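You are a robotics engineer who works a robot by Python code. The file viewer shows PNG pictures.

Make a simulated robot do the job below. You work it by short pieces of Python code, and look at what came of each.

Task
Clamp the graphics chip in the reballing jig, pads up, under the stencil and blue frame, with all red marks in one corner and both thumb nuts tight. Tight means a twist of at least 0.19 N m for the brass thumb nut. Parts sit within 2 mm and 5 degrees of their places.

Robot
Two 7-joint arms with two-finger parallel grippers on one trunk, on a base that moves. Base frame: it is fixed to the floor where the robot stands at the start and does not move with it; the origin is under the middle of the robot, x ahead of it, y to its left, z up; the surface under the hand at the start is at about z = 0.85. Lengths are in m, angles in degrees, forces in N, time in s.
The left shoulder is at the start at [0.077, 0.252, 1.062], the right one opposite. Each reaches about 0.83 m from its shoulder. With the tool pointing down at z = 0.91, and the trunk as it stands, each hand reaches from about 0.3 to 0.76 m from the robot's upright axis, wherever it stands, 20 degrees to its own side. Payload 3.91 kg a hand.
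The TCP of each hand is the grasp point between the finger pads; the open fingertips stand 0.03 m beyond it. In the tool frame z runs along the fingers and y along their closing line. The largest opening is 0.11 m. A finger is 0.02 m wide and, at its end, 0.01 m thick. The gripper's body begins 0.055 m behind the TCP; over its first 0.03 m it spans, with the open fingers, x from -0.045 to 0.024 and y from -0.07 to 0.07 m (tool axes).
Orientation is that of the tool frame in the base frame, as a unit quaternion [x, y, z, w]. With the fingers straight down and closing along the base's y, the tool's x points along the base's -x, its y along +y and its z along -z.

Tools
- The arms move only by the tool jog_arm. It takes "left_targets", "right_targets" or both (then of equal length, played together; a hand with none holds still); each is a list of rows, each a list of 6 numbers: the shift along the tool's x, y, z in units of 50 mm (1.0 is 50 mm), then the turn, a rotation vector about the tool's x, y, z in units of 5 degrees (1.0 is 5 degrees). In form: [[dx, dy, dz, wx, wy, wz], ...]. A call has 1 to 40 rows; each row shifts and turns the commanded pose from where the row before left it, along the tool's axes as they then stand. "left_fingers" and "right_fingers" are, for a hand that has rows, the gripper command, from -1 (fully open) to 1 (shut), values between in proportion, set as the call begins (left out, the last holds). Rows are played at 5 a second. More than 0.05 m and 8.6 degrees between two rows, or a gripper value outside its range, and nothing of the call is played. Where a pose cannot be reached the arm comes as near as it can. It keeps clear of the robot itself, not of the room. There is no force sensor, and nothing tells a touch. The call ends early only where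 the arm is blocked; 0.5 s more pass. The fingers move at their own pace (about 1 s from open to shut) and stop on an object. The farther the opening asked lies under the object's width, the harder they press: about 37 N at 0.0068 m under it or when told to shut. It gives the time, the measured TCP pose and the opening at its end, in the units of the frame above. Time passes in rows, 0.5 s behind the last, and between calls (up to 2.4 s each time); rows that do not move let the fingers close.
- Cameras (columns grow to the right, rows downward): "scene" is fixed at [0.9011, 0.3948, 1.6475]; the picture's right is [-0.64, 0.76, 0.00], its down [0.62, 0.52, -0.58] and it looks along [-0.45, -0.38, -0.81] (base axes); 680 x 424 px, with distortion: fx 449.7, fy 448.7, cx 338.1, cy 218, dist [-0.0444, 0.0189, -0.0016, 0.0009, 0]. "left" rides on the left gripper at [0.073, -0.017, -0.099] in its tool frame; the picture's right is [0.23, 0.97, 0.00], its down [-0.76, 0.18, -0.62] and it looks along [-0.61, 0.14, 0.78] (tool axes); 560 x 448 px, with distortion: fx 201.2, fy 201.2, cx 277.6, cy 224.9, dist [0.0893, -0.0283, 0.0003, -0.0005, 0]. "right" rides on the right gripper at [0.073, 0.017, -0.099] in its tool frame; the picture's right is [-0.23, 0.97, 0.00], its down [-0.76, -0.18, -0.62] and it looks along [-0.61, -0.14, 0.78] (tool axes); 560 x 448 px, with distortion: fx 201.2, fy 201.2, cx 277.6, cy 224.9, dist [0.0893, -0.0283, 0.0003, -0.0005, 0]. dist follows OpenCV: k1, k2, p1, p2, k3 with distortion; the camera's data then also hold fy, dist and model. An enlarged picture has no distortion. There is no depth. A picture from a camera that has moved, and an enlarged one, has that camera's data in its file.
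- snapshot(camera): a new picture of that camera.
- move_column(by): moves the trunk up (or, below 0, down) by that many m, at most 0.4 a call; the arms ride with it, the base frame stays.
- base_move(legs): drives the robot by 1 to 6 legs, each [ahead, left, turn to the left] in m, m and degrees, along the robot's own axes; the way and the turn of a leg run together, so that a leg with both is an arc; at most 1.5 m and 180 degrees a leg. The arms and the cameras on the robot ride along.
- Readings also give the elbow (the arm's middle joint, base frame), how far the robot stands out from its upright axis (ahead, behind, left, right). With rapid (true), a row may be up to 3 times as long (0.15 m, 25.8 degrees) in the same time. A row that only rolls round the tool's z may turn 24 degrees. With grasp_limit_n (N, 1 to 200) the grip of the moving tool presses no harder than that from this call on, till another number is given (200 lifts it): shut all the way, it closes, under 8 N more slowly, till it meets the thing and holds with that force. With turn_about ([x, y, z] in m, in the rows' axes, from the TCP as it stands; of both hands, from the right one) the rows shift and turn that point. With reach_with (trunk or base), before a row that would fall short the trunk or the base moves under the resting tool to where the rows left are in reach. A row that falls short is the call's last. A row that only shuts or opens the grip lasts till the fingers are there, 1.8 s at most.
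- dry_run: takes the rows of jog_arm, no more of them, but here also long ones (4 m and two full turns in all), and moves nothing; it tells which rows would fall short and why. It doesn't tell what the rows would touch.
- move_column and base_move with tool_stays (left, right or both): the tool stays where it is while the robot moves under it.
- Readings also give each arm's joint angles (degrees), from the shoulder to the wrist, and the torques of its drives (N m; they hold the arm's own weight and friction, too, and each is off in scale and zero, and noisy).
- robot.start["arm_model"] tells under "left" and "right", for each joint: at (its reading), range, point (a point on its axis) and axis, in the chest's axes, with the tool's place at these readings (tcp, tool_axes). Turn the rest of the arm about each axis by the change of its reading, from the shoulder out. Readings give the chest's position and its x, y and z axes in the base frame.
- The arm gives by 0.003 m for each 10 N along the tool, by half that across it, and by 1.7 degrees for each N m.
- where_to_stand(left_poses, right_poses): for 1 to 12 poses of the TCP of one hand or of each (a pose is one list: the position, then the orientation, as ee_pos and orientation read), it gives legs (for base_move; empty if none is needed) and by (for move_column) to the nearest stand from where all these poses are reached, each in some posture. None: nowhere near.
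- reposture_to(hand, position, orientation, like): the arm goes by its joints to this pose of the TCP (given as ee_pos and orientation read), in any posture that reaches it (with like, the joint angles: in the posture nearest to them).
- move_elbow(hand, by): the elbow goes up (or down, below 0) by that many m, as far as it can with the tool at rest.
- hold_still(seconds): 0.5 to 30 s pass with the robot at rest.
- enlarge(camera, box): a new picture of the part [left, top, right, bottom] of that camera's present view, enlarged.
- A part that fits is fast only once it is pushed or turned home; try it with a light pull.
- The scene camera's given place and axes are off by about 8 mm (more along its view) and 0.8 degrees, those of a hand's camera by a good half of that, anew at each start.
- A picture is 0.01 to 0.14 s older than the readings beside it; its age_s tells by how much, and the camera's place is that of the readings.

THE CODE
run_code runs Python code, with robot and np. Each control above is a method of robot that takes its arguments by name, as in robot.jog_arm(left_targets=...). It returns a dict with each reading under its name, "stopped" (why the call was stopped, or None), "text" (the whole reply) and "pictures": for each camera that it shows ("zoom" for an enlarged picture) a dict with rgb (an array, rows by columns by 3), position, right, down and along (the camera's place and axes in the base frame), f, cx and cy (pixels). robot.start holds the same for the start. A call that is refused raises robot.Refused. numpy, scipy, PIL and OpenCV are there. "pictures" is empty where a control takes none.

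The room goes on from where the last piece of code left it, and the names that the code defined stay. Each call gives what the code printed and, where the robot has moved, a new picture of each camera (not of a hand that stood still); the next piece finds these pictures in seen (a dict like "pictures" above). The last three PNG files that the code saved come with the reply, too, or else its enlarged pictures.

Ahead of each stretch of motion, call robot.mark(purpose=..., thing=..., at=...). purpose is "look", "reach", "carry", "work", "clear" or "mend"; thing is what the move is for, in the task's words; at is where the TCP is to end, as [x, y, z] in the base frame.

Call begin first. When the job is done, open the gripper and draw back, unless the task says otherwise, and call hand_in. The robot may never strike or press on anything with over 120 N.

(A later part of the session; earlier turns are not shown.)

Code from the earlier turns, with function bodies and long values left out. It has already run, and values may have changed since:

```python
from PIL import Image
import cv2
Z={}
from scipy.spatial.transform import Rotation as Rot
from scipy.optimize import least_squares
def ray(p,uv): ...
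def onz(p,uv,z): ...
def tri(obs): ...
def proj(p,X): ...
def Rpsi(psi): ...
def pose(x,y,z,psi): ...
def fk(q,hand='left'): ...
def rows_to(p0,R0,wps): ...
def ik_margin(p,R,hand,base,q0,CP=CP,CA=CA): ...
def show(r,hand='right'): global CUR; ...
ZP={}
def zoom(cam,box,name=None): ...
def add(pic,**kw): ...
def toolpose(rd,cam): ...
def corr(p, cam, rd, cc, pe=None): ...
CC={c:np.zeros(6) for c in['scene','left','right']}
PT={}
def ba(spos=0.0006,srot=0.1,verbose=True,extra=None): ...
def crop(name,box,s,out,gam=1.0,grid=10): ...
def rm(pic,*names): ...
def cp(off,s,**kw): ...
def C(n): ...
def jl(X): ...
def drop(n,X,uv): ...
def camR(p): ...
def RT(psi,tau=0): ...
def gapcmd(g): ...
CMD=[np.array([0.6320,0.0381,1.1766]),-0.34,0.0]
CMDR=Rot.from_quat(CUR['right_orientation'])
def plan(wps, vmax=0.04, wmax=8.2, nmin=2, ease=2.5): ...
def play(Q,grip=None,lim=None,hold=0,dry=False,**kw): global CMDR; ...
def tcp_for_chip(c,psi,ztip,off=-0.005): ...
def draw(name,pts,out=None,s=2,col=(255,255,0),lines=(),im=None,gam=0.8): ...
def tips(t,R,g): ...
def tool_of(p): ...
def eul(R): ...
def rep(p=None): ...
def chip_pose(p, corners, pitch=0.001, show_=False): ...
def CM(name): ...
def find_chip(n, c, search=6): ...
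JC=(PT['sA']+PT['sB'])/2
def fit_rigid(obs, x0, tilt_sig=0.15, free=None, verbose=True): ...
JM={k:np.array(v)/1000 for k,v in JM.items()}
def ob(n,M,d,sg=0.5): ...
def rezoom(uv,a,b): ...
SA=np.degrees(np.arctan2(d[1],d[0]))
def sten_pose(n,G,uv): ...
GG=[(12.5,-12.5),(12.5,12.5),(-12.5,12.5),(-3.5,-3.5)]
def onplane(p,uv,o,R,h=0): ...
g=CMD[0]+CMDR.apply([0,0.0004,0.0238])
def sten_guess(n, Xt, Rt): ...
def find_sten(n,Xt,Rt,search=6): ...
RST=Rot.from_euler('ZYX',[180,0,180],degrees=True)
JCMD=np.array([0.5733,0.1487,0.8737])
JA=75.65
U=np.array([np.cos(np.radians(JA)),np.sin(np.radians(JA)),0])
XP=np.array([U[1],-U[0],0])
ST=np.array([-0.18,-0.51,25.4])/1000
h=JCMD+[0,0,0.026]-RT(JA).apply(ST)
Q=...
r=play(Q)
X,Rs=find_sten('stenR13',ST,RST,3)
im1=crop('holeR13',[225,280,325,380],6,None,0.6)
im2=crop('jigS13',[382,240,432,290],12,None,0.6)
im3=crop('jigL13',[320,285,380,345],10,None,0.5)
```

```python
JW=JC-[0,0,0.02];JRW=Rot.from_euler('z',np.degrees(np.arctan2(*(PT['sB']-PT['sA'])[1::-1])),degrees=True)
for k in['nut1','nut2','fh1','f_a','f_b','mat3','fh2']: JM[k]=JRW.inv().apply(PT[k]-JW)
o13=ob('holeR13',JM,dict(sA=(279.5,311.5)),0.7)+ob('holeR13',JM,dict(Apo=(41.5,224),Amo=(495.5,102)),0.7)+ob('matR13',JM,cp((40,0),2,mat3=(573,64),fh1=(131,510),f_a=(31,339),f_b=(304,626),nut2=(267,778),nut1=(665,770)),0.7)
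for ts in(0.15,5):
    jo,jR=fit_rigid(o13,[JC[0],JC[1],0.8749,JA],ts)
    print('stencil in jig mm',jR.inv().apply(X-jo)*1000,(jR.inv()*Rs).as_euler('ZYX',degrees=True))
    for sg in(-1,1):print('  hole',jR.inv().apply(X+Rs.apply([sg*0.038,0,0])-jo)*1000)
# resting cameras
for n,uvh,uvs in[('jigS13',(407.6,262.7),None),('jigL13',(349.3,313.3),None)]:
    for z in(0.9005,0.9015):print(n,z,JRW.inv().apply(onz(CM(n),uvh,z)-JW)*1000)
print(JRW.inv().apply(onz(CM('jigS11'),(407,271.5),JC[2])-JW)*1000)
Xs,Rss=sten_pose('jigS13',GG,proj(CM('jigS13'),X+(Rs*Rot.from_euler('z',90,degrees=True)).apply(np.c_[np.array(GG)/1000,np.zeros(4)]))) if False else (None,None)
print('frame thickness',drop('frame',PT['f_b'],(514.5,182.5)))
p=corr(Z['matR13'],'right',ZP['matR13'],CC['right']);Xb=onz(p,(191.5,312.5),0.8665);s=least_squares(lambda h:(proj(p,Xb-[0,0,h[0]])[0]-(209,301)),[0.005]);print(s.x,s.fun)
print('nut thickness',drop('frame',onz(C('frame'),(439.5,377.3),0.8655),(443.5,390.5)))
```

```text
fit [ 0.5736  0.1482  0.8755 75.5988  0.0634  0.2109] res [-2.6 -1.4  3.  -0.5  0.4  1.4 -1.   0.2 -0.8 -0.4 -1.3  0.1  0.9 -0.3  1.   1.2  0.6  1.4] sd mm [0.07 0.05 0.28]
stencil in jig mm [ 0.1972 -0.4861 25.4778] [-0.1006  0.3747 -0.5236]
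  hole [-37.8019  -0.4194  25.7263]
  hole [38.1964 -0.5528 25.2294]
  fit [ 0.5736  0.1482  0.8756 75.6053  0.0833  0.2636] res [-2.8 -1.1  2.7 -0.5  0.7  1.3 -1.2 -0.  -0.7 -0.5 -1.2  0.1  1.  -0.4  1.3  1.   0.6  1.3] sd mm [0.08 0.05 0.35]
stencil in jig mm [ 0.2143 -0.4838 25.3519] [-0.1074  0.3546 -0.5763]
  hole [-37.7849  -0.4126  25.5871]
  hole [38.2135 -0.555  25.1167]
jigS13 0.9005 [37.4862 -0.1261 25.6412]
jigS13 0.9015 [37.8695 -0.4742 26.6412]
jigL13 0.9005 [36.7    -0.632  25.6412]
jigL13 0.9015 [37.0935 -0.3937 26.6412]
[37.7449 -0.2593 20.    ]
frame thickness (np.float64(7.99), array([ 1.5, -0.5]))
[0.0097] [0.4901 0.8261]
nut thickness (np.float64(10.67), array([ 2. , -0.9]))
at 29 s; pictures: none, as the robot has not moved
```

```python
g=CMD[0]-U*0.0002-XP*0.00035+[0,0,-0.009]
robot.mark(purpose='carry',thing='stencil',at=list(map(float,g)))
r=play(plan([(g,CMD[1]+0.05,0)],vmax=0.003));rep()
zoom('right',[225,125,335,265],'stenR14')
X,Rs=find_sten('stenR14',ST,RST,3)
zoom('scene',[295,235,408,310],'jigS14');
```

```text
t 30.6 stopped None pos [0.5741, 0.1481, 0.9168] psi/tilt [75.62  0.23 -0.11] gap 0.0555 
  q [128.6, 11.2, -86.8, 114.7, -82.6, 91.6, -151.8] tau [15.3, 0.04, 6.76, -1.87, 0.09, 0.06, 0.07] chest [0.2724, 0.1308, 1.0681]
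  rows 6 cmd [0.5724 0.1485 0.9161] 75.7 0.0
  tool by camera [0.5737 0.1483 0.9158] [75.63  0.28  0.04] minus cmd mm [ 1.32 -0.29 -0.26] reading minus cmd [ 1.73 -0.45  0.7 ]
  pads 508 rms 0.05
stenR14 [0.5742 0.1482 0.8905] [75.55  0.51 -0.2 ] in tool [-0.1848 -0.5058 25.3865] [-179.91   -0.23  179.76]
at 31 s; pictures: scene, right, 112_zoom.png, 113_zoom.png
```

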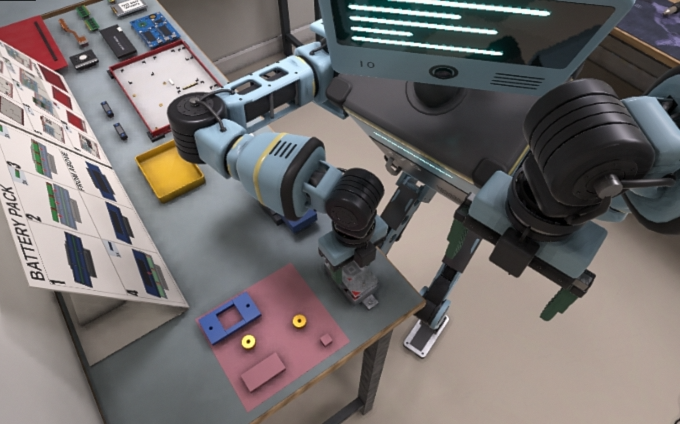

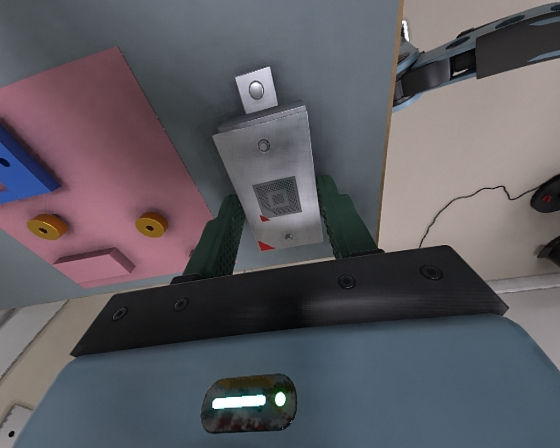

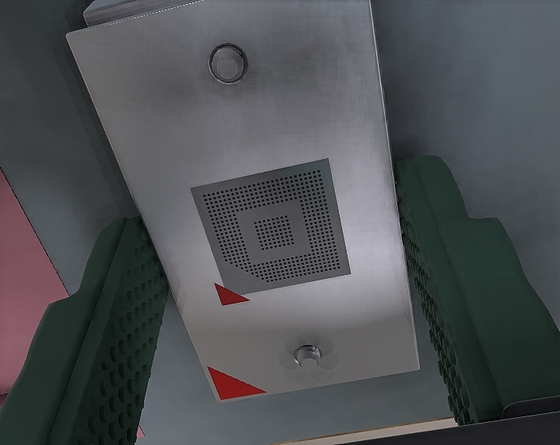

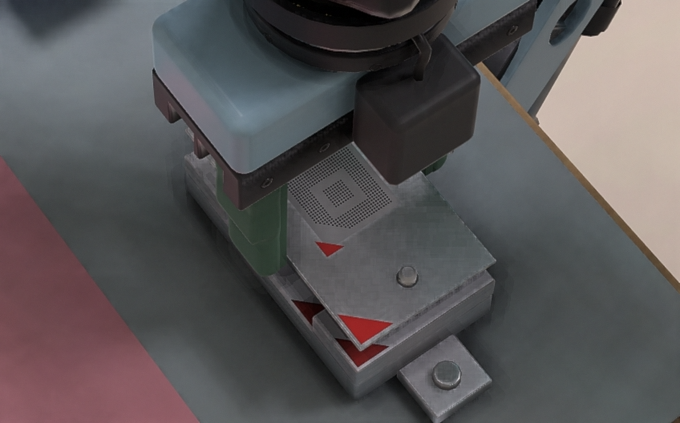

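```python
g=CMD[0]+[0,0,-0.0154]
robot.mark(purpose='carry',thing='stencil',at=list(map(float,g)))
r=play(plan([(g,CMD[1],-0.2)],vmax=0.004));rep()
zoom('right',[225,125,335,265],'stenR15')
X,Rs=find_sten('stenR15',ST,RST,3)
zoom('scene',[295,235,408,310],'jigS15');
crop('stenR15',[190,20,290,130],5,'a.png',0.7);crop('stenR15',[260,320,360,445],5,'b.png',0.7);crop('jigS15',[300,230,510,400],4,'c.png',0.7);
```

```text
t 32.2 stopped None pos [0.5746, 0.1471, 0.9018] psi/tilt [75.62  0.07 -0.09] gap 0.0555 
  q [127.2, 11.2, -88.1, 115.1, -84.6, 90.6, -151.7] tau [15.03, 0.57, 6.58, -1.5, 0.06, 0.07, 0.01] chest [0.2724, 0.1308, 1.0681]
  rows 7 cmd [0.5724 0.1485 0.9007] 75.7 -0.2
  tool by camera [0.5745 0.1481 0.9019] [75.55  0.22  0.06] minus cmd mm [ 2.11 -0.44  1.2 ] reading minus cmd [ 2.23 -1.45  1.1 ]
  pads 508 rms 0.05
stenR15 [0.575  0.1481 0.8765] [75.47  0.46 -0.19] in tool [-0.1832 -0.5053 25.3838] [-179.91   -0.23  179.75]
at 32 s; pictures: scene, right, a.png, b.png, c.png
```

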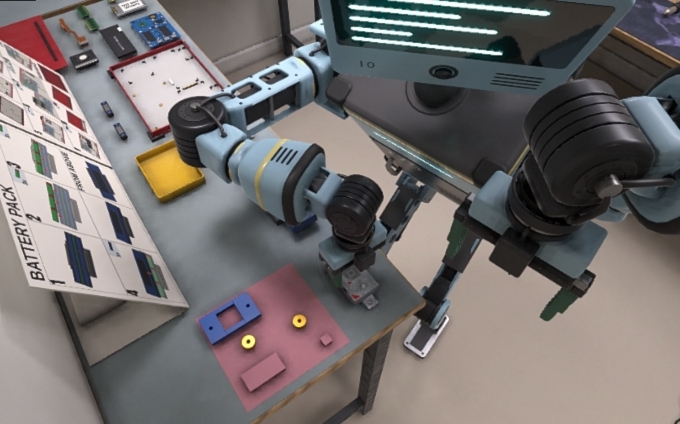

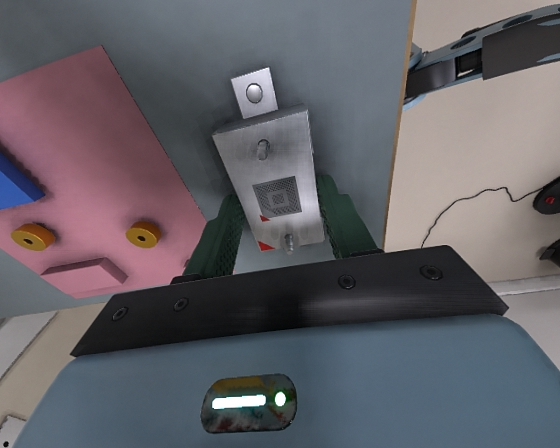

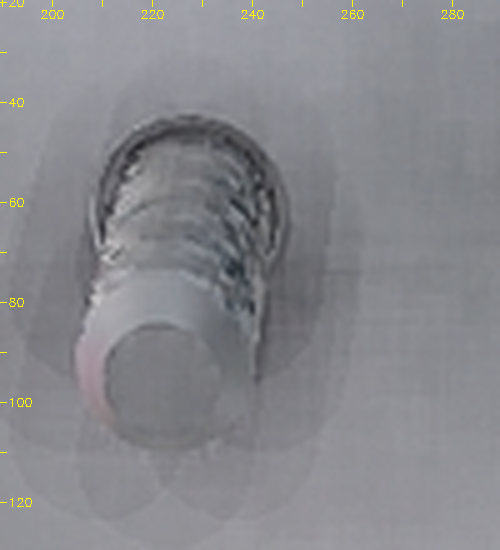

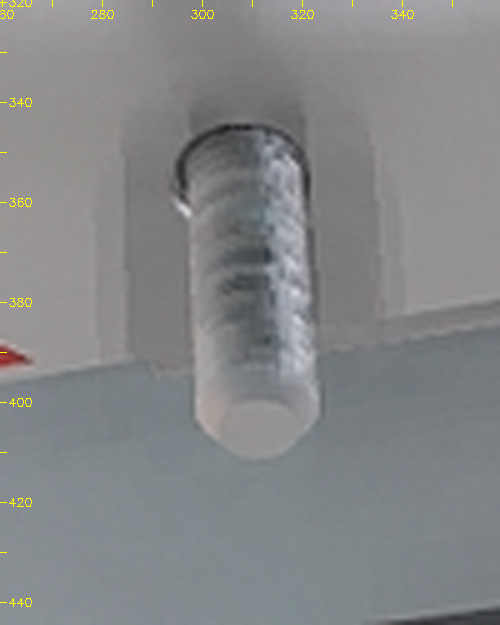

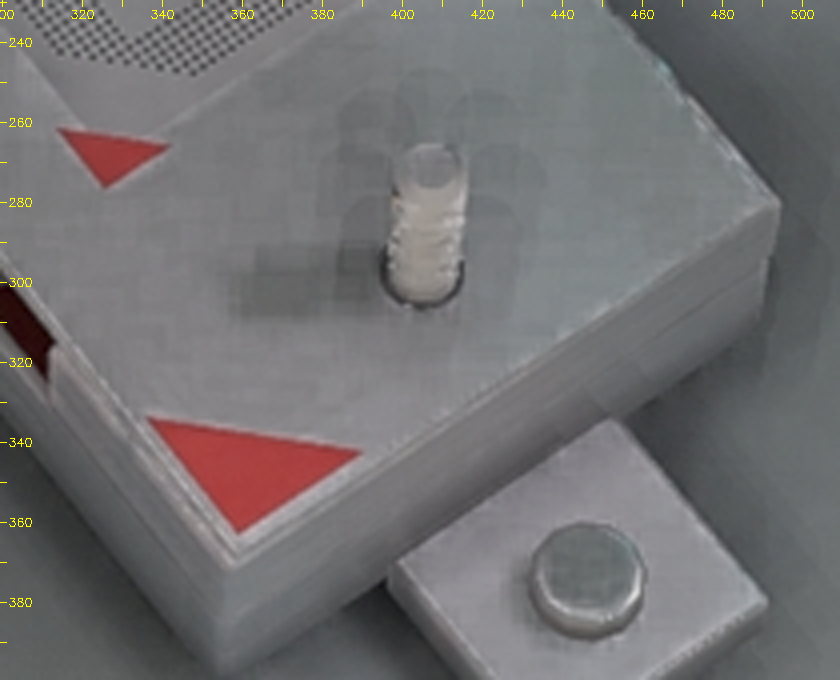

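```python
for uv,sg in[((222,95),-1),((310.5,405.5),1)]:
    print([onplane(CM('stenR15'),uv,X,Rs,h).round(2) for h in(0.0175,0.0185)])
print(JRW.inv().apply(onz(CM('jigS15'),(404.8,296.2),0.8764)-JW)*1000)
```

```text
[array([-38.33,   0.09,  17.5 ]), array([-38.67,   0.25,  18.5 ])]
[array([38.26, -0.02, 17.5 ]), array([37.21,  0.14, 18.5 ])]
[37.5368 -0.0068  1.5412]
at 32 s; pictures: none, as the robot has not moved
```

```python
robot.mark(purpose='clear',thing='stencil',at=list(map(float,CMD[0])))
r=robot.jog_arm(right_targets=[[0]*6],right_fingers=gapcmd(0.066));show(r)
assert r['right_finger_gap']>0.062
FC=(PT['fh1']+PT['fh2'])/2;d=PT['fh2']-PT['fh1'];FA=np.degrees(np.arctan2(d[1],d[0]));print(FC,FA)
h=FC+[0,0,0.048]-np.array([0.0006,-0.0006,0])
Q=plan([(CMD[0]+[0,0,0.03],74,0),(np.array([0.67,0.095,0.962]),32,0),(h+[-0.005,0.003,0.022],FA+4,0),(h,FA,0)])
play(Q,dry=True)
robot.mark(purpose='reach',thing='blue frame',at=list(map(float,h)))
r=play(Q);rep()
zoom('scene',[295,235,408,310],'jigS16');zoom('right',[205,90,355,250],'frR16');
crop('frR16',[100,0,480,445],2,'a.png',0.8,20);
```

```text
t 32.7 stopped None pos [0.5733, 0.1477, 0.9012] psi/tilt [75.46 -0.27 -0.21] gap 0.0663 
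  q [127.1, 11.4, -88.2, 115.6, -85.1, 90.3, -151.4] tau [15.28, -0.28, 6.53, -2.03, 0.07, 0.14, 0.03] chest [0.2724, 0.1308, 1.0681]
[0.7816 0.0322 0.8665] -14.324959064580263
15 every row is in reach
t 36.2 stopped None pos [0.7839, 0.0319, 0.9154] psi/tilt [-14.48   0.11  -0.01] gap 0.0663 
  q [128.7, 22.1, -92.0, 82.5, -84.1, 91.3, -105.3] tau [19.4, -0.02, 6.24, -1.62, 0.13, 0.04, 0.07] chest [0.2705, 0.1311, 1.0713]
  rows 15 cmd [0.781  0.0328 0.9145] -14.32 0.0
  tool by camera [0.7827 0.0321 0.9154] [-14.58   0.14  -0.09] minus cmd mm [ 1.69 -0.71  0.9 ] reading minus cmd [ 2.89 -0.9   0.86]
at 36 s; pictures: scene, right, a.png
```

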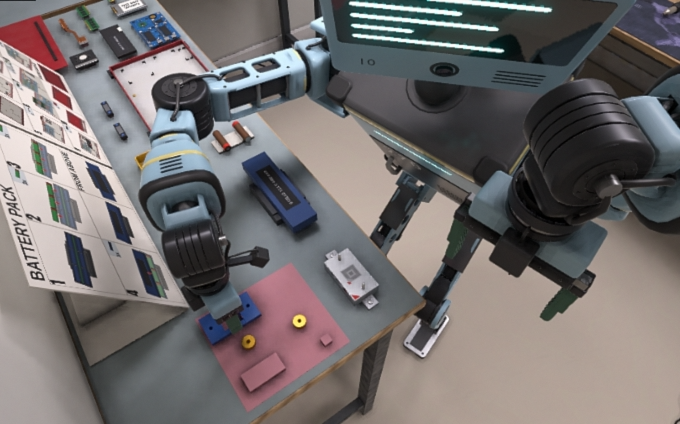

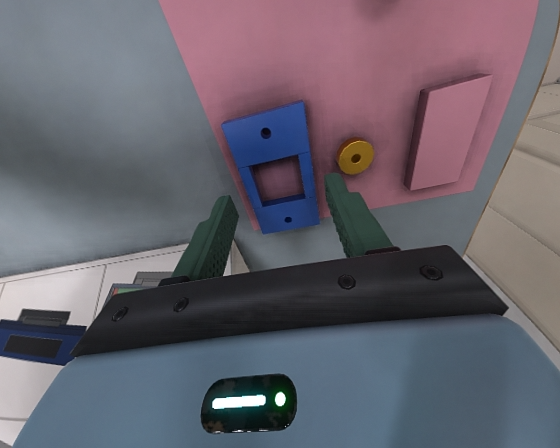

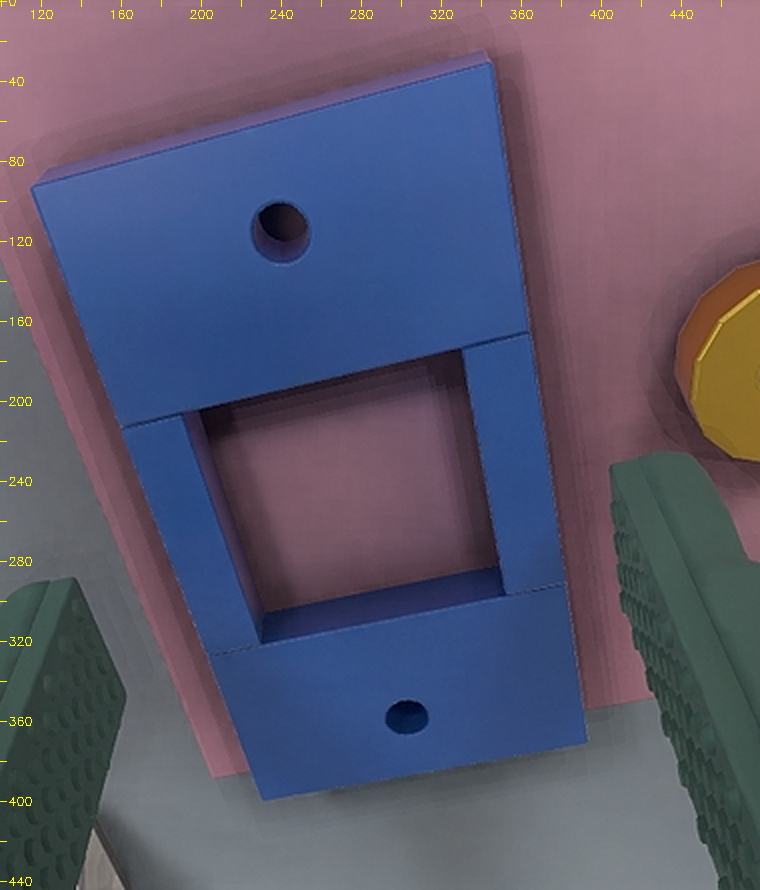

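```python
FM={k:np.array(v)/1000 for k,v in dict(h1=(-38,0,0),h2=(38,0,0),a=(-49.7,-27.7,0),b=(-49.7,27.7,0),c=(49.7,27.7,0),d=(49.7,-27.7,0)).items()}
o=ob('frR16',FM,cp((100,0),2,h1=(281.5,233),h2=(407,717.5)),0.4)+ob('frR16',FM,cp((100,0),2,a=(32,187),b=(492,62),c=(587,741),d=(264,800)),0.7)
fo,fR=fit_rigid(o,[*FC,FA],0.3)
t,R=tool_of(Z['frR16']);print('in tool',R.inv().apply(fo-t)*1000,(R.inv()*fR).as_euler('ZYX',degrees=True))
for k,uv in cp((100,0),2,w1=(183,413),w2=(462,349),w3=(505,595),w4=(260,643)).items():
    FM[k]=onplane(CM('frR16'),uv,fo,fR)/1000;print(k,FM[k]*1000)
p=CM('frR16');Xb=fo+fR.apply(FM['w3']);s=least_squares(lambda h:(proj(p,Xb-[0,0,h[0]])[0]-(100+499/2-.5,566/2-.5)),[0.005]);print('thick',s.x,s.fun)
crop('jigS16',[170,60,520,423],2.5,'a.png',1.3,20);
```

```text
fit [  0.782    0.0323   0.8666 -14.4618   0.1284  -0.0465] res [ 0.1 -1.2  0.6 -0.2 -0.2  0.7 -0.3  1.   0.1  0.6 -0.7  0. ] sd mm [0.1  0.08 0.3 ]
in tool [ 0.5595  0.0916 48.8339] [ 179.8839    0.0118 -179.9602]
w1 [-19.0069 -19.026    0.    ]
w2 [-18.8284  18.9132   0.    ]
w3 [18.9504 18.7843  0.    ]
w4 [ 18.7487 -19.2355   0.    ]
thick [0.0088] [ 0.1811 -0.0351]
at 36 s; pictures: a.png
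```

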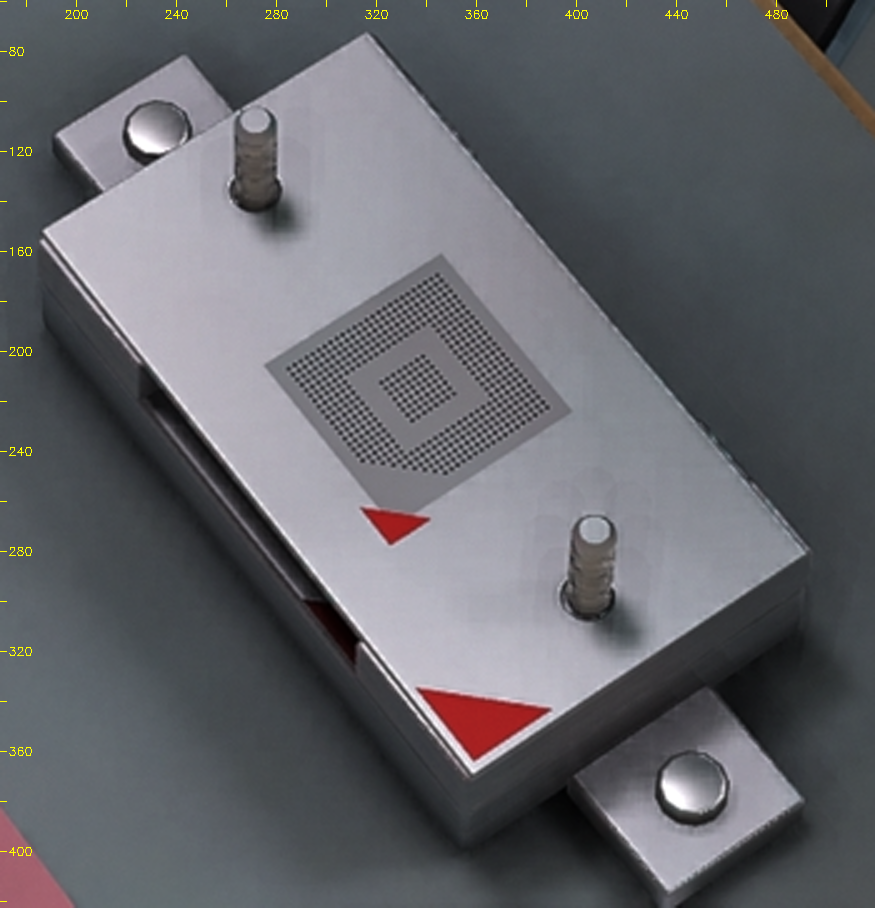

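```python
g=CMD[0]+CMDR.apply([0.0005,0.0006,0.0258])
robot.mark(purpose='reach',thing='blue frame',at=list(map(float,g)))
r=play(plan([(g,CMD[1]+0.1,0)],vmax=0.008))
r=robot.jog_arm(right_targets=[[0]*6],right_fingers=1,grasp_limit_n=20);show(r);rep()
zoom('right',[195,95,345,270],'frR17');crop('frR17',[110,0,490,445],2,'a.png',0.8,20);
```

```text
t 37.6 stopped None pos [0.7816, 0.0342, 0.8895] psi/tilt [-14.48   0.11  -0.01] gap 0.0663 
  q [126.5, 22.2, -93.0, 83.2, -86.0, 89.2, -104.9] tau [19.72, 0.14, 6.78, -1.09, 0.07, -0.01, 0.07] chest [0.2705, 0.131, 1.0713]
  rows 6 cmd [0.7807 0.0335 0.8887] -14.22 0.0
t 38.6 stopped None pos [0.7816, 0.0343, 0.8895] psi/tilt [-14.48   0.11  -0.01] gap 0.0554 
  q [126.5, 22.2, -93.0, 83.2, -86.0, 89.2, -104.9] tau [19.73, -0.25, 6.77, -1.48, 0.08, 0.0, 0.1] chest [0.2705, 0.131, 1.0713]
  tool by camera [0.7801 0.0342 0.8891] [-14.4    0.15  -0.09] minus cmd mm [-0.58  0.69  0.39] reading minus cmd [0.93 0.79 0.76]
at 39 s; pictures: scene, right, a.png
```

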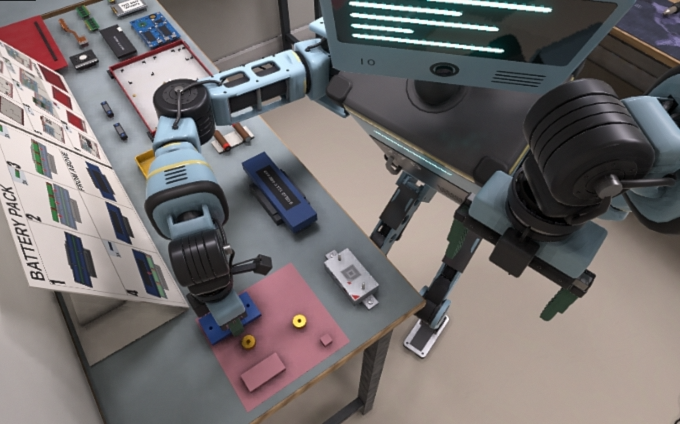

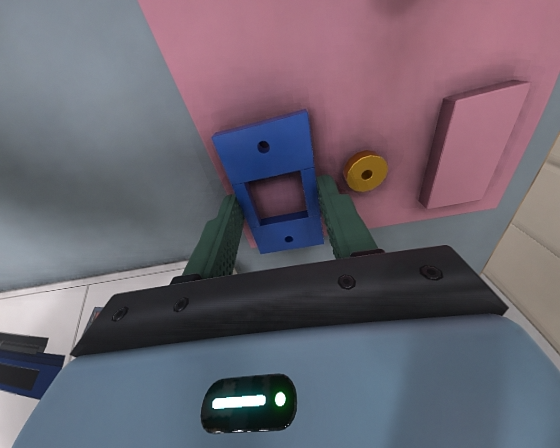

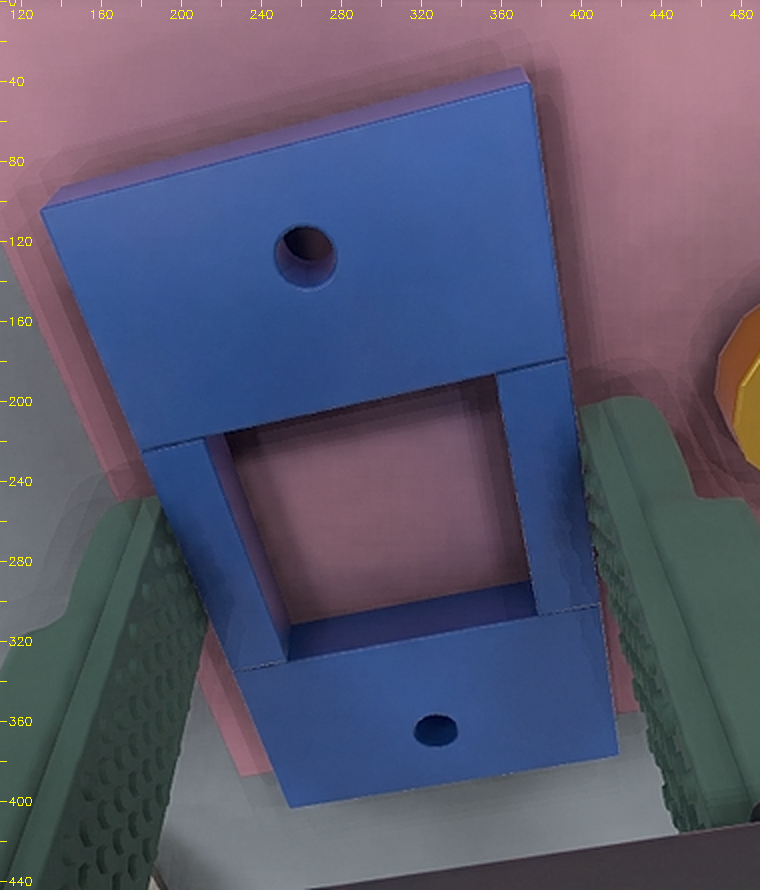

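```python
FO17=cp((110,0),2,h1=(306,257),h2=(436,730.5));FO17b=cp((110,0),2,a=(41,210),b=(531,84),c=(619,754),d=(291,808),w1=(203,437),w2=(495,374),w3=(538,615),w4=(286,661))
fo,fR=fit_rigid(ob('frR17',FM,FO17,0.4)+ob('frR17',FM,FO17b,0.7),[*FC,FA],0.3)
t,R=tool_of(Z['frR17']);FT=R.inv().apply(fo-t);FRT=R.inv()*fR;print('in tool',FT*1000,FRT.as_euler('ZYX',degrees=True))
JCMD=np.array([0.5729,0.1485,0.8743])
h=JCMD+[0,0,0.0325]-RT(JA).apply(FT)
Q=plan([(CMD[0]+[-0.002,0.001,0.03],FA+3,0),(np.array([0.68,0.09,0.962]),28,0),(h+[0.005,-0.003,0.02],JA-5,0),(h,JA+0.05,0)],vmax=0.035)
play(Q,dry=True)
robot.mark(purpose='carry',thing='blue frame',at=list(map(float,h)))
r=play(Q);rep()
zoom('right',[195,95,345,270],'frR18');zoom('right',[215,85,315,165],'holeR18');zoom('right',[0,35,215,250],'matR18');zoom('scene',[295,235,408,310],'jigS18');zoom('right',[235,160,325,235],'winR18')
crop('frR18',[110,0,490,445],2,'a.png',0.8,20);crop('holeR18',[0,40,560,400],2,'b.png',0.7,20);crop('matR18',[40,0,520,445],2,'c.png',0.8,20);
```

```text
fit [  0.7803   0.0336   0.8657 -14.4242   0.1675  -0.0371] res [ 0.1 -0.6  0.5  0.5 -0.1  0.6 -0.6 -0.3 -0.4  0.3 -0.6 -0.2  1.   0.2  0.3  0.5 -0.6  0.1  0.  -0.6] sd mm [0.09 0.07 0.22]
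in tool [-0.3668 -0.4576 23.4012] [-179.9785   -0.017  -179.9478]
14 every row is in reach
t 41.8 stopped None pos [0.5722, 0.1479, 0.9305] psi/tilt [75.62 -0.02 -0.16] gap 0.0554 
  q [130.2, 11.2, -84.7, 114.5, -80.6, 93.1, -151.8] tau [15.19, -0.54, 6.56, -2.88, 0.08, 0.07, 0.02] chest [0.2716, 0.1315, 1.0648]
  rows 14 cmd [0.5724 0.1483 0.9302] 75.7 0.0
  tool by camera [0.5724 0.1468 0.9307] [75.64  0.08 -0.09] minus cmd mm [ 0.03 -1.43  0.53] reading minus cmd [-0.17 -0.36  0.3 ]
at 42 s; pictures: scene, right, a.png, b.png, c.png
```

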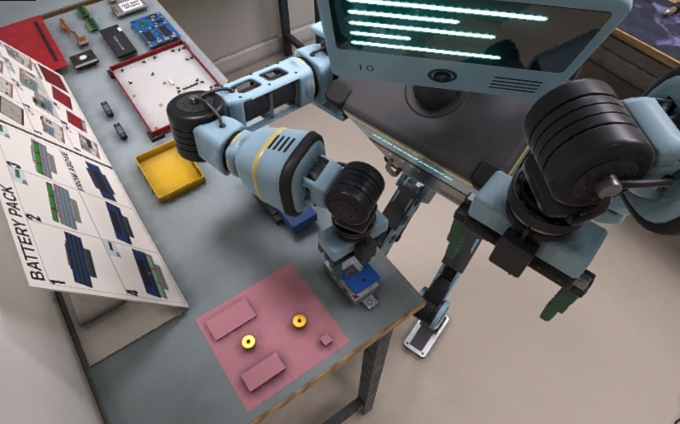

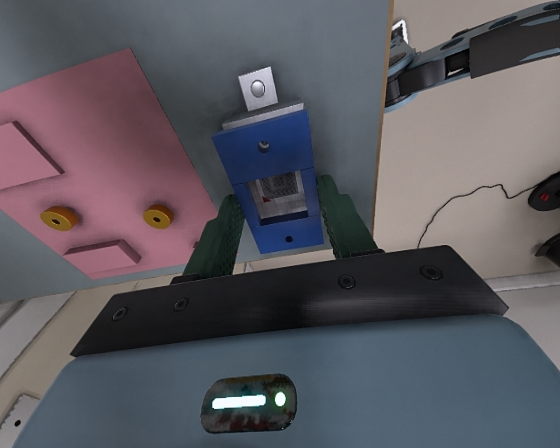

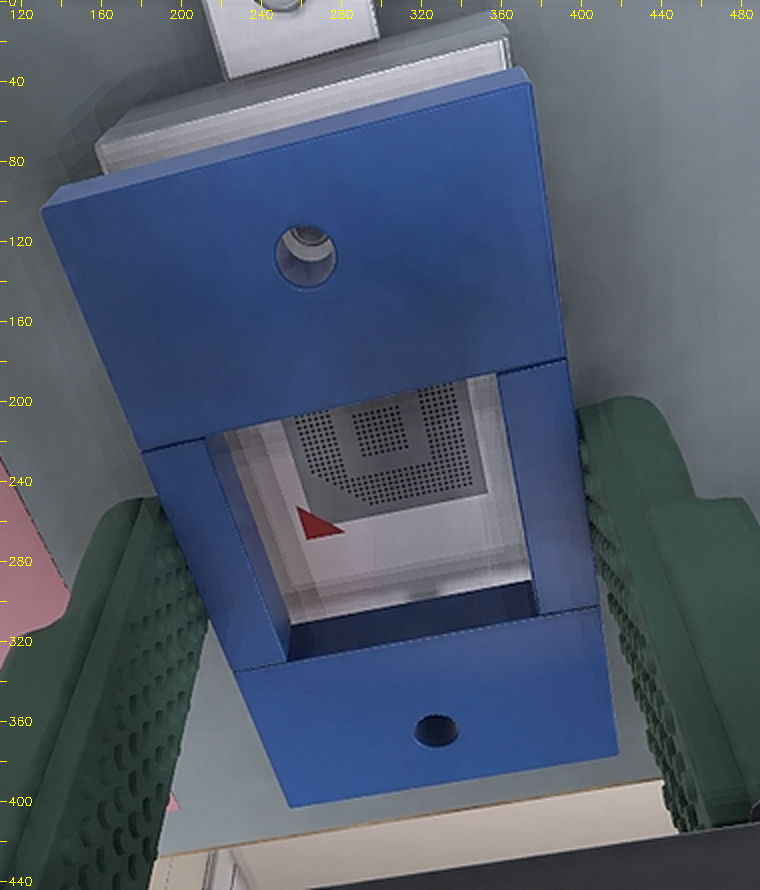

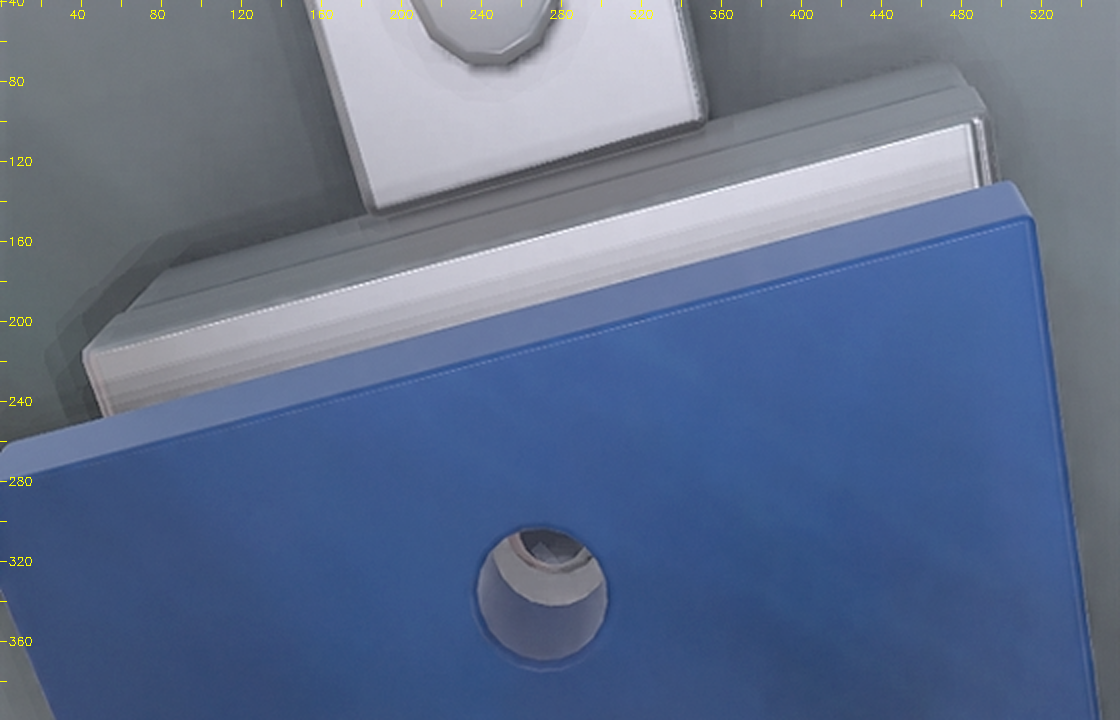

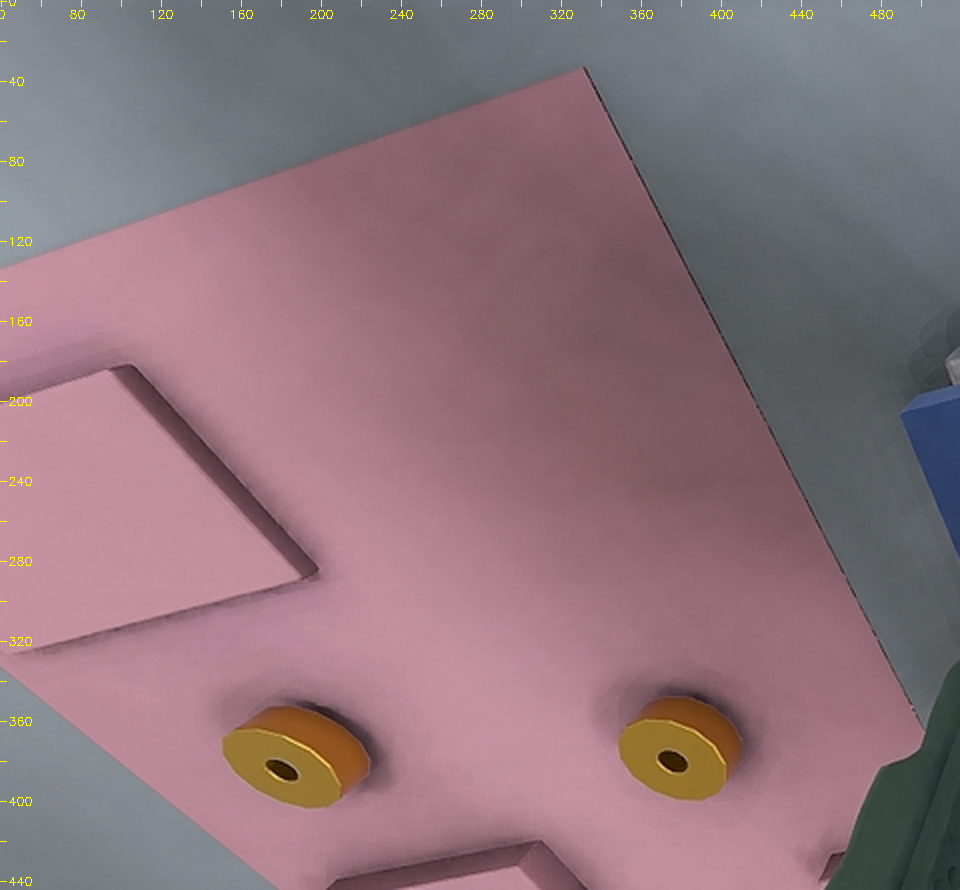

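```python
import io,contextlib
def grid_at(n,X0,R0,search=6):
    uv=proj(CM(n),X0+(R0*Rot.from_euler('z',90,degrees=True)).apply(np.c_[np.array(GG)/1000,np.zeros(4)]));best=None
    for dx in np.arange(-search,search+1,1.0):
        for dy in np.arange(-search,search+1,1.0):
            H=cv2.getPerspectiveTransform(np.float32(GG),np.float32(uv+[dx,dy]))
            c=cv2.perspectiveTransform(np.float32([[[-14.5,-14.5],[14.5,-14.5],[14.5,14.5],[-14.5,14.5]]]),H)[0]
            p=dict(CM(n));p['rgb']=255-p['rgb'];b=io.StringIO()
            try:
                with contextlib.redirect_stdout(b): o=chip_pose(p,c)
            except Exception: continue
            w=b.getvalue().split();k=int(w[1])-200*float(w[3])
            if best is None or k>best[0]:best=(k,o,b.getvalue())
    print(best[2],end='');return best[1][0],best[1][1]*Rot.from_euler('z',-90,degrees=True)
Xs,Rss=grid_at('jigS16',JW+[0,0,0.0015],JRW,2)
pc=proj(CM('jigS16'),Xs)[0];Xs=onz(CM('jigS16'),pc,JW[2]+0.0015)
sAs=onz(CM('jigS16'),(271.5,107.3),JC[2]);sBs=onz(CM('jigS16'),(407,271.5),JC[2]);print('studs in scene',JRW.inv().apply([sAs-JW,sBs-JW])*1000,'stencil',JRW.inv().apply(Xs-JW)*1000,Rss.as_euler('ZYX',degrees=True))
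t,R=tool_of(Z['frR18']);fo=t+R.apply(FT);fR=R*FRT
Xw,Rw=grid_at('winR18',np.array([t[0]+0.0007,t[1]-0.0004,0.8762]),JRW,5);print(Xw,Rw.as_euler('ZYX',degrees=True))
print('frame in stencil',Rw.inv().apply(fo-Xw)*1000,(Rw.inv()*fR).as_euler('ZYX',degrees=True))
crop('jigS18',[300,200,510,400],4,'a.png',0.7);crop('holeR18',[225,280,325,380],6,'b.png',0.6);draw('winR18',[Xw+(Rw*Rot.from_euler('z',90,degrees=True)).apply([a/1000,b/1000,0]) for a,b in GG],'c.png');
```

```text
pads 496 rms 0.11
studs in scene [[-38.321   -0.03    20.    ]
 [ 37.7449  -0.2593  20.    ]] stencil [-0.1034 -0.2942  1.5   ] [75.5413 -0.0141  0.0271]
  pads 345 rms 0.16
[0.5734 0.1472 0.8767] [75.4647  0.3301 -0.0235]
frame in stencil [-0.4302  0.3439 30.6396] [ 0.155  -0.2334 -0.0191]
at 42 s; pictures: a.png, b.png, c.png
```

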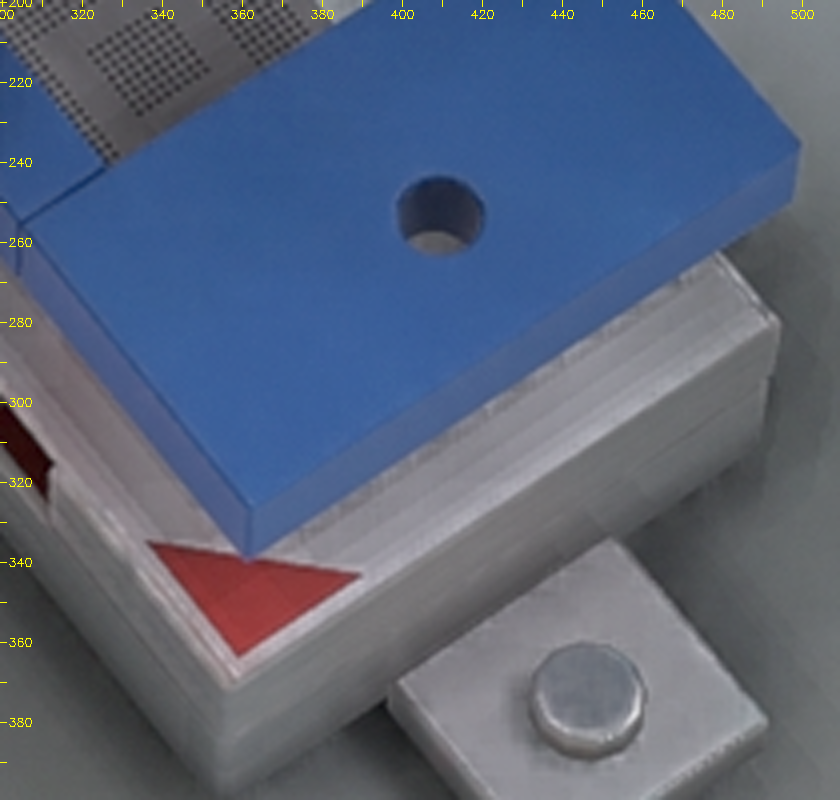

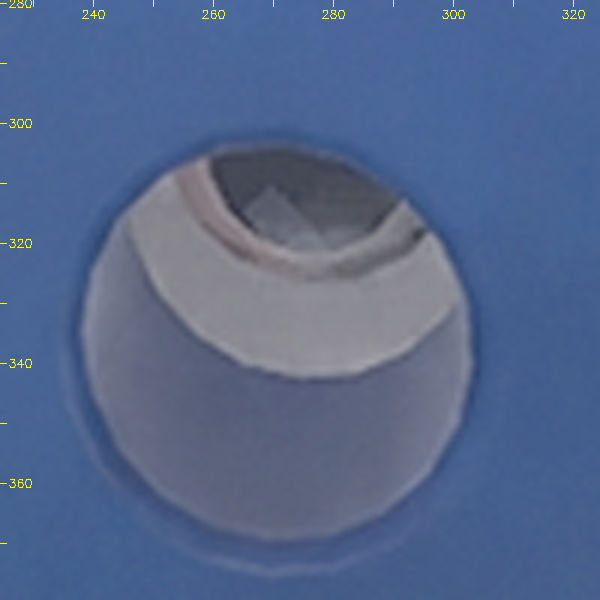

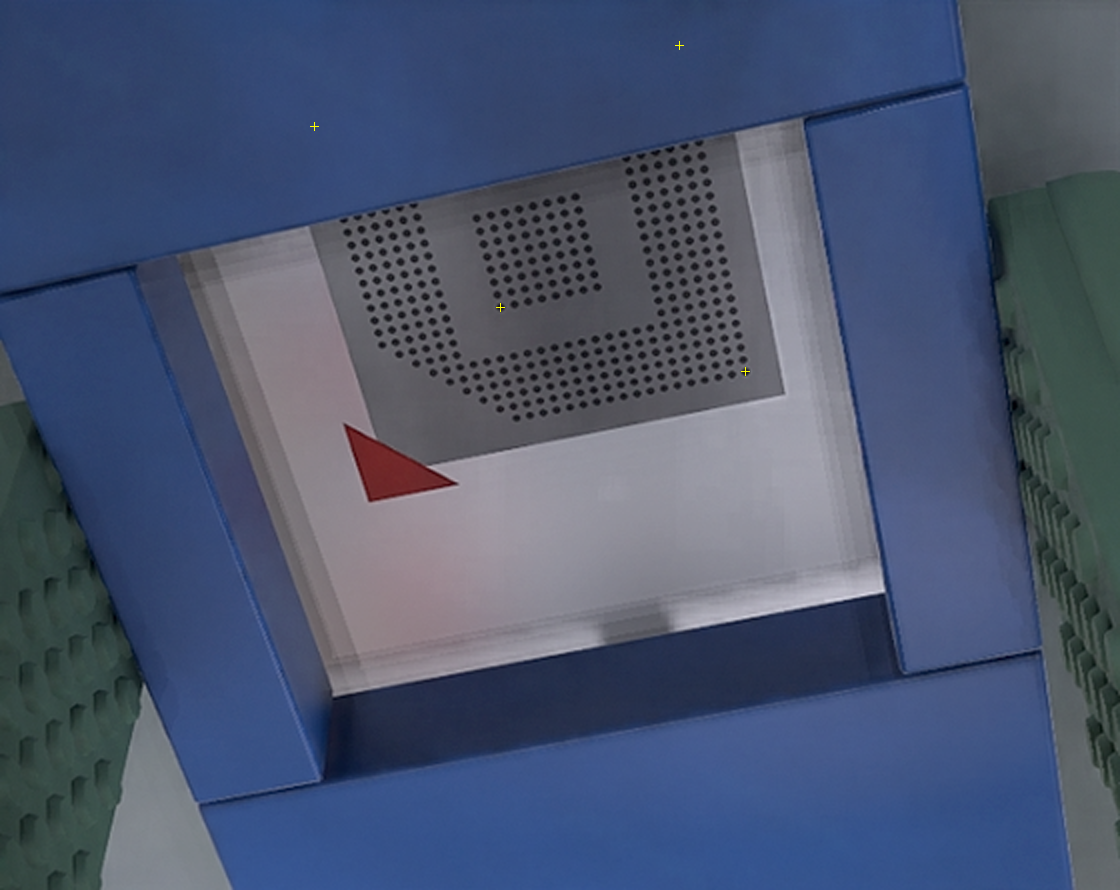

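```python
print('stud A in frame',onplane(CM('holeR18'),(277.5,300.5),fo,fR,-0.0121),'hole A',onplane(CM('holeR18'),(271.3,337.3),fo,fR,0))
print('hole B - stud B (scene)',JRW.inv().apply(onz(CM('jigS18'),(409.3,252.8),JC[2]+0.0121)-sBs)*1000)
g=CMD[0]+U*0.0002+XP*0.0002+[0,0,-0.009]
robot.mark(purpose='carry',thing='blue frame',at=list(map(float,g)))
r=play(plan([(g,CMD[1]-0.05,0)],vmax=0.003));rep()
zoom('right',[195,95,345,270],'frR19');zoom('scene',[295,235,408,310],'jigS19');zoom('right',[235,160,325,235],'winR19')
t,R=tool_of(Z['frR19']);fo=t+R.apply(FT);fR=R*FRT
Xw,Rw=grid_at('winR19',np.array([t[0]+0.0007,t[1]-0.0004,t[2]-0.0234-0.0216]),JRW,5)
print('frame in stencil',Rw.inv().apply(fo-Xw)*1000,(Rw.inv()*fR).as_euler('ZYX',degrees=True))
crop('frR19',[110,0,490,445],2,'a.png',0.8,20);crop('jigS19',[300,200,510,400],4,'b.png',0.7);
```

```text
stud A in frame [-38.2056   0.1087 -12.1   ] hole A [-37.9296   0.0502   0.    ]
hole B - stud B (scene) [-0.2831  0.4845 12.1   ]
t 43.2 stopped None pos [0.5741, 0.147, 0.9214] psi/tilt [75.62  0.07 -0.09] gap 0.0554 
  q [129.5, 11.2, -85.5, 114.8, -81.6, 92.6, -151.6] tau [14.78, 0.46, 6.24, -2.51, 0.12, 0.04, 0.15] chest [0.2716, 0.1315, 1.0648]
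  rows 6 cmd [0.5726 0.1484 0.9212] 75.65 0.0
  tool by camera [0.5726 0.1465 0.9211] [75.41  0.11 -0.1 ] minus cmd mm [-0.04 -1.87 -0.11] reading minus cmd [ 1.49 -1.4   0.2 ]
  pads 405 rms 0.08
frame in stencil [-0.1968  0.289  22.7617] [ 0.0011  0.0784 -0.0421]
at 43 s; pictures: scene, right, a.png, b.png
```

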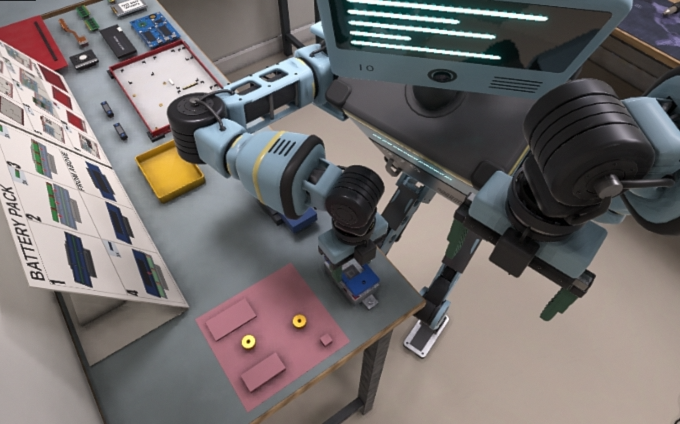

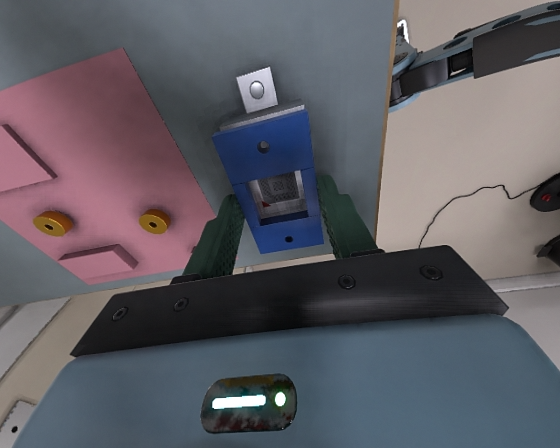

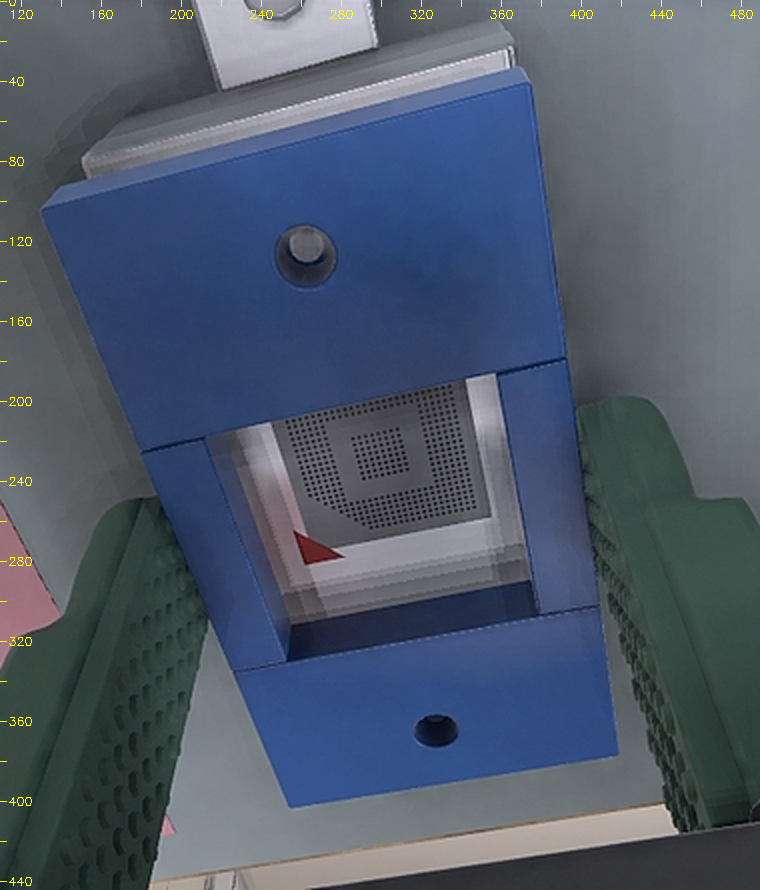

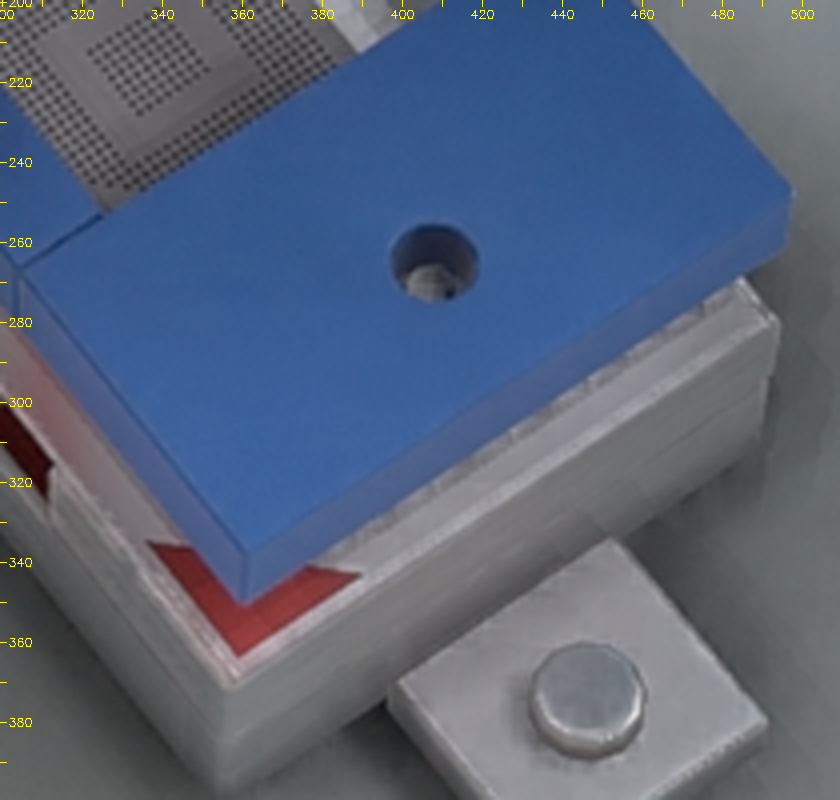

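```python
g=CMD[0]+[0,0,-0.014]
robot.mark(purpose='carry',thing='blue frame',at=list(map(float,g)))
r=play(plan([(g,CMD[1],0)],vmax=0.004));rep()
zoom('right',[195,95,345,270],'frR20');zoom('scene',[295,235,408,310],'jigS20');zoom('right',[235,160,325,235],'winR20');zoom('right',[100,195,195,270],'nutR20')
t,R=tool_of(Z['frR20']);fo=t+R.apply(FT);fR=R*FRT
Xw,Rw=grid_at('winR20',np.array([t[0]+0.0007,t[1]-0.0004,t[2]-0.0234-0.009]),JRW,5)
print('frame in stencil',Rw.inv().apply(fo-Xw)*1000,(Rw.inv()*fR).as_euler('ZYX',degrees=True))
crop('frR20',[110,0,490,445],2,'a.png',0.8,20);crop('jigS20',[300,200,510,400],4,'b.png',0.7);crop('nutR20',[0,0,560,445],2,'c.png',0.8,20);
```

```text
t 44.6 stopped None pos [0.5745, 0.1474, 0.9091] psi/tilt [75.62 -0.02 -0.16] gap 0.0554 
  q [128.2, 11.2, -86.7, 115.1, -83.4, 91.7, -151.5] tau [14.84, 0.76, 5.76, -1.71, 0.07, -0.05, 0.08] chest [0.2715, 0.1315, 1.0648]
  rows 6 cmd [0.5726 0.1484 0.9072] 75.65 0.0
  tool by camera [0.5724 0.1471 0.9099] [75.5   0.11 -0.1 ] minus cmd mm [-0.25 -1.32  2.68] reading minus cmd [ 1.89 -1.    1.9 ]
  pads 508 rms 0.07
frame in stencil [0.0947 0.0496 9.5253] [-0.007  -0.0046 -0.0606]
at 45 s; pictures: scene, right, a.png, b.png, c.png
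```

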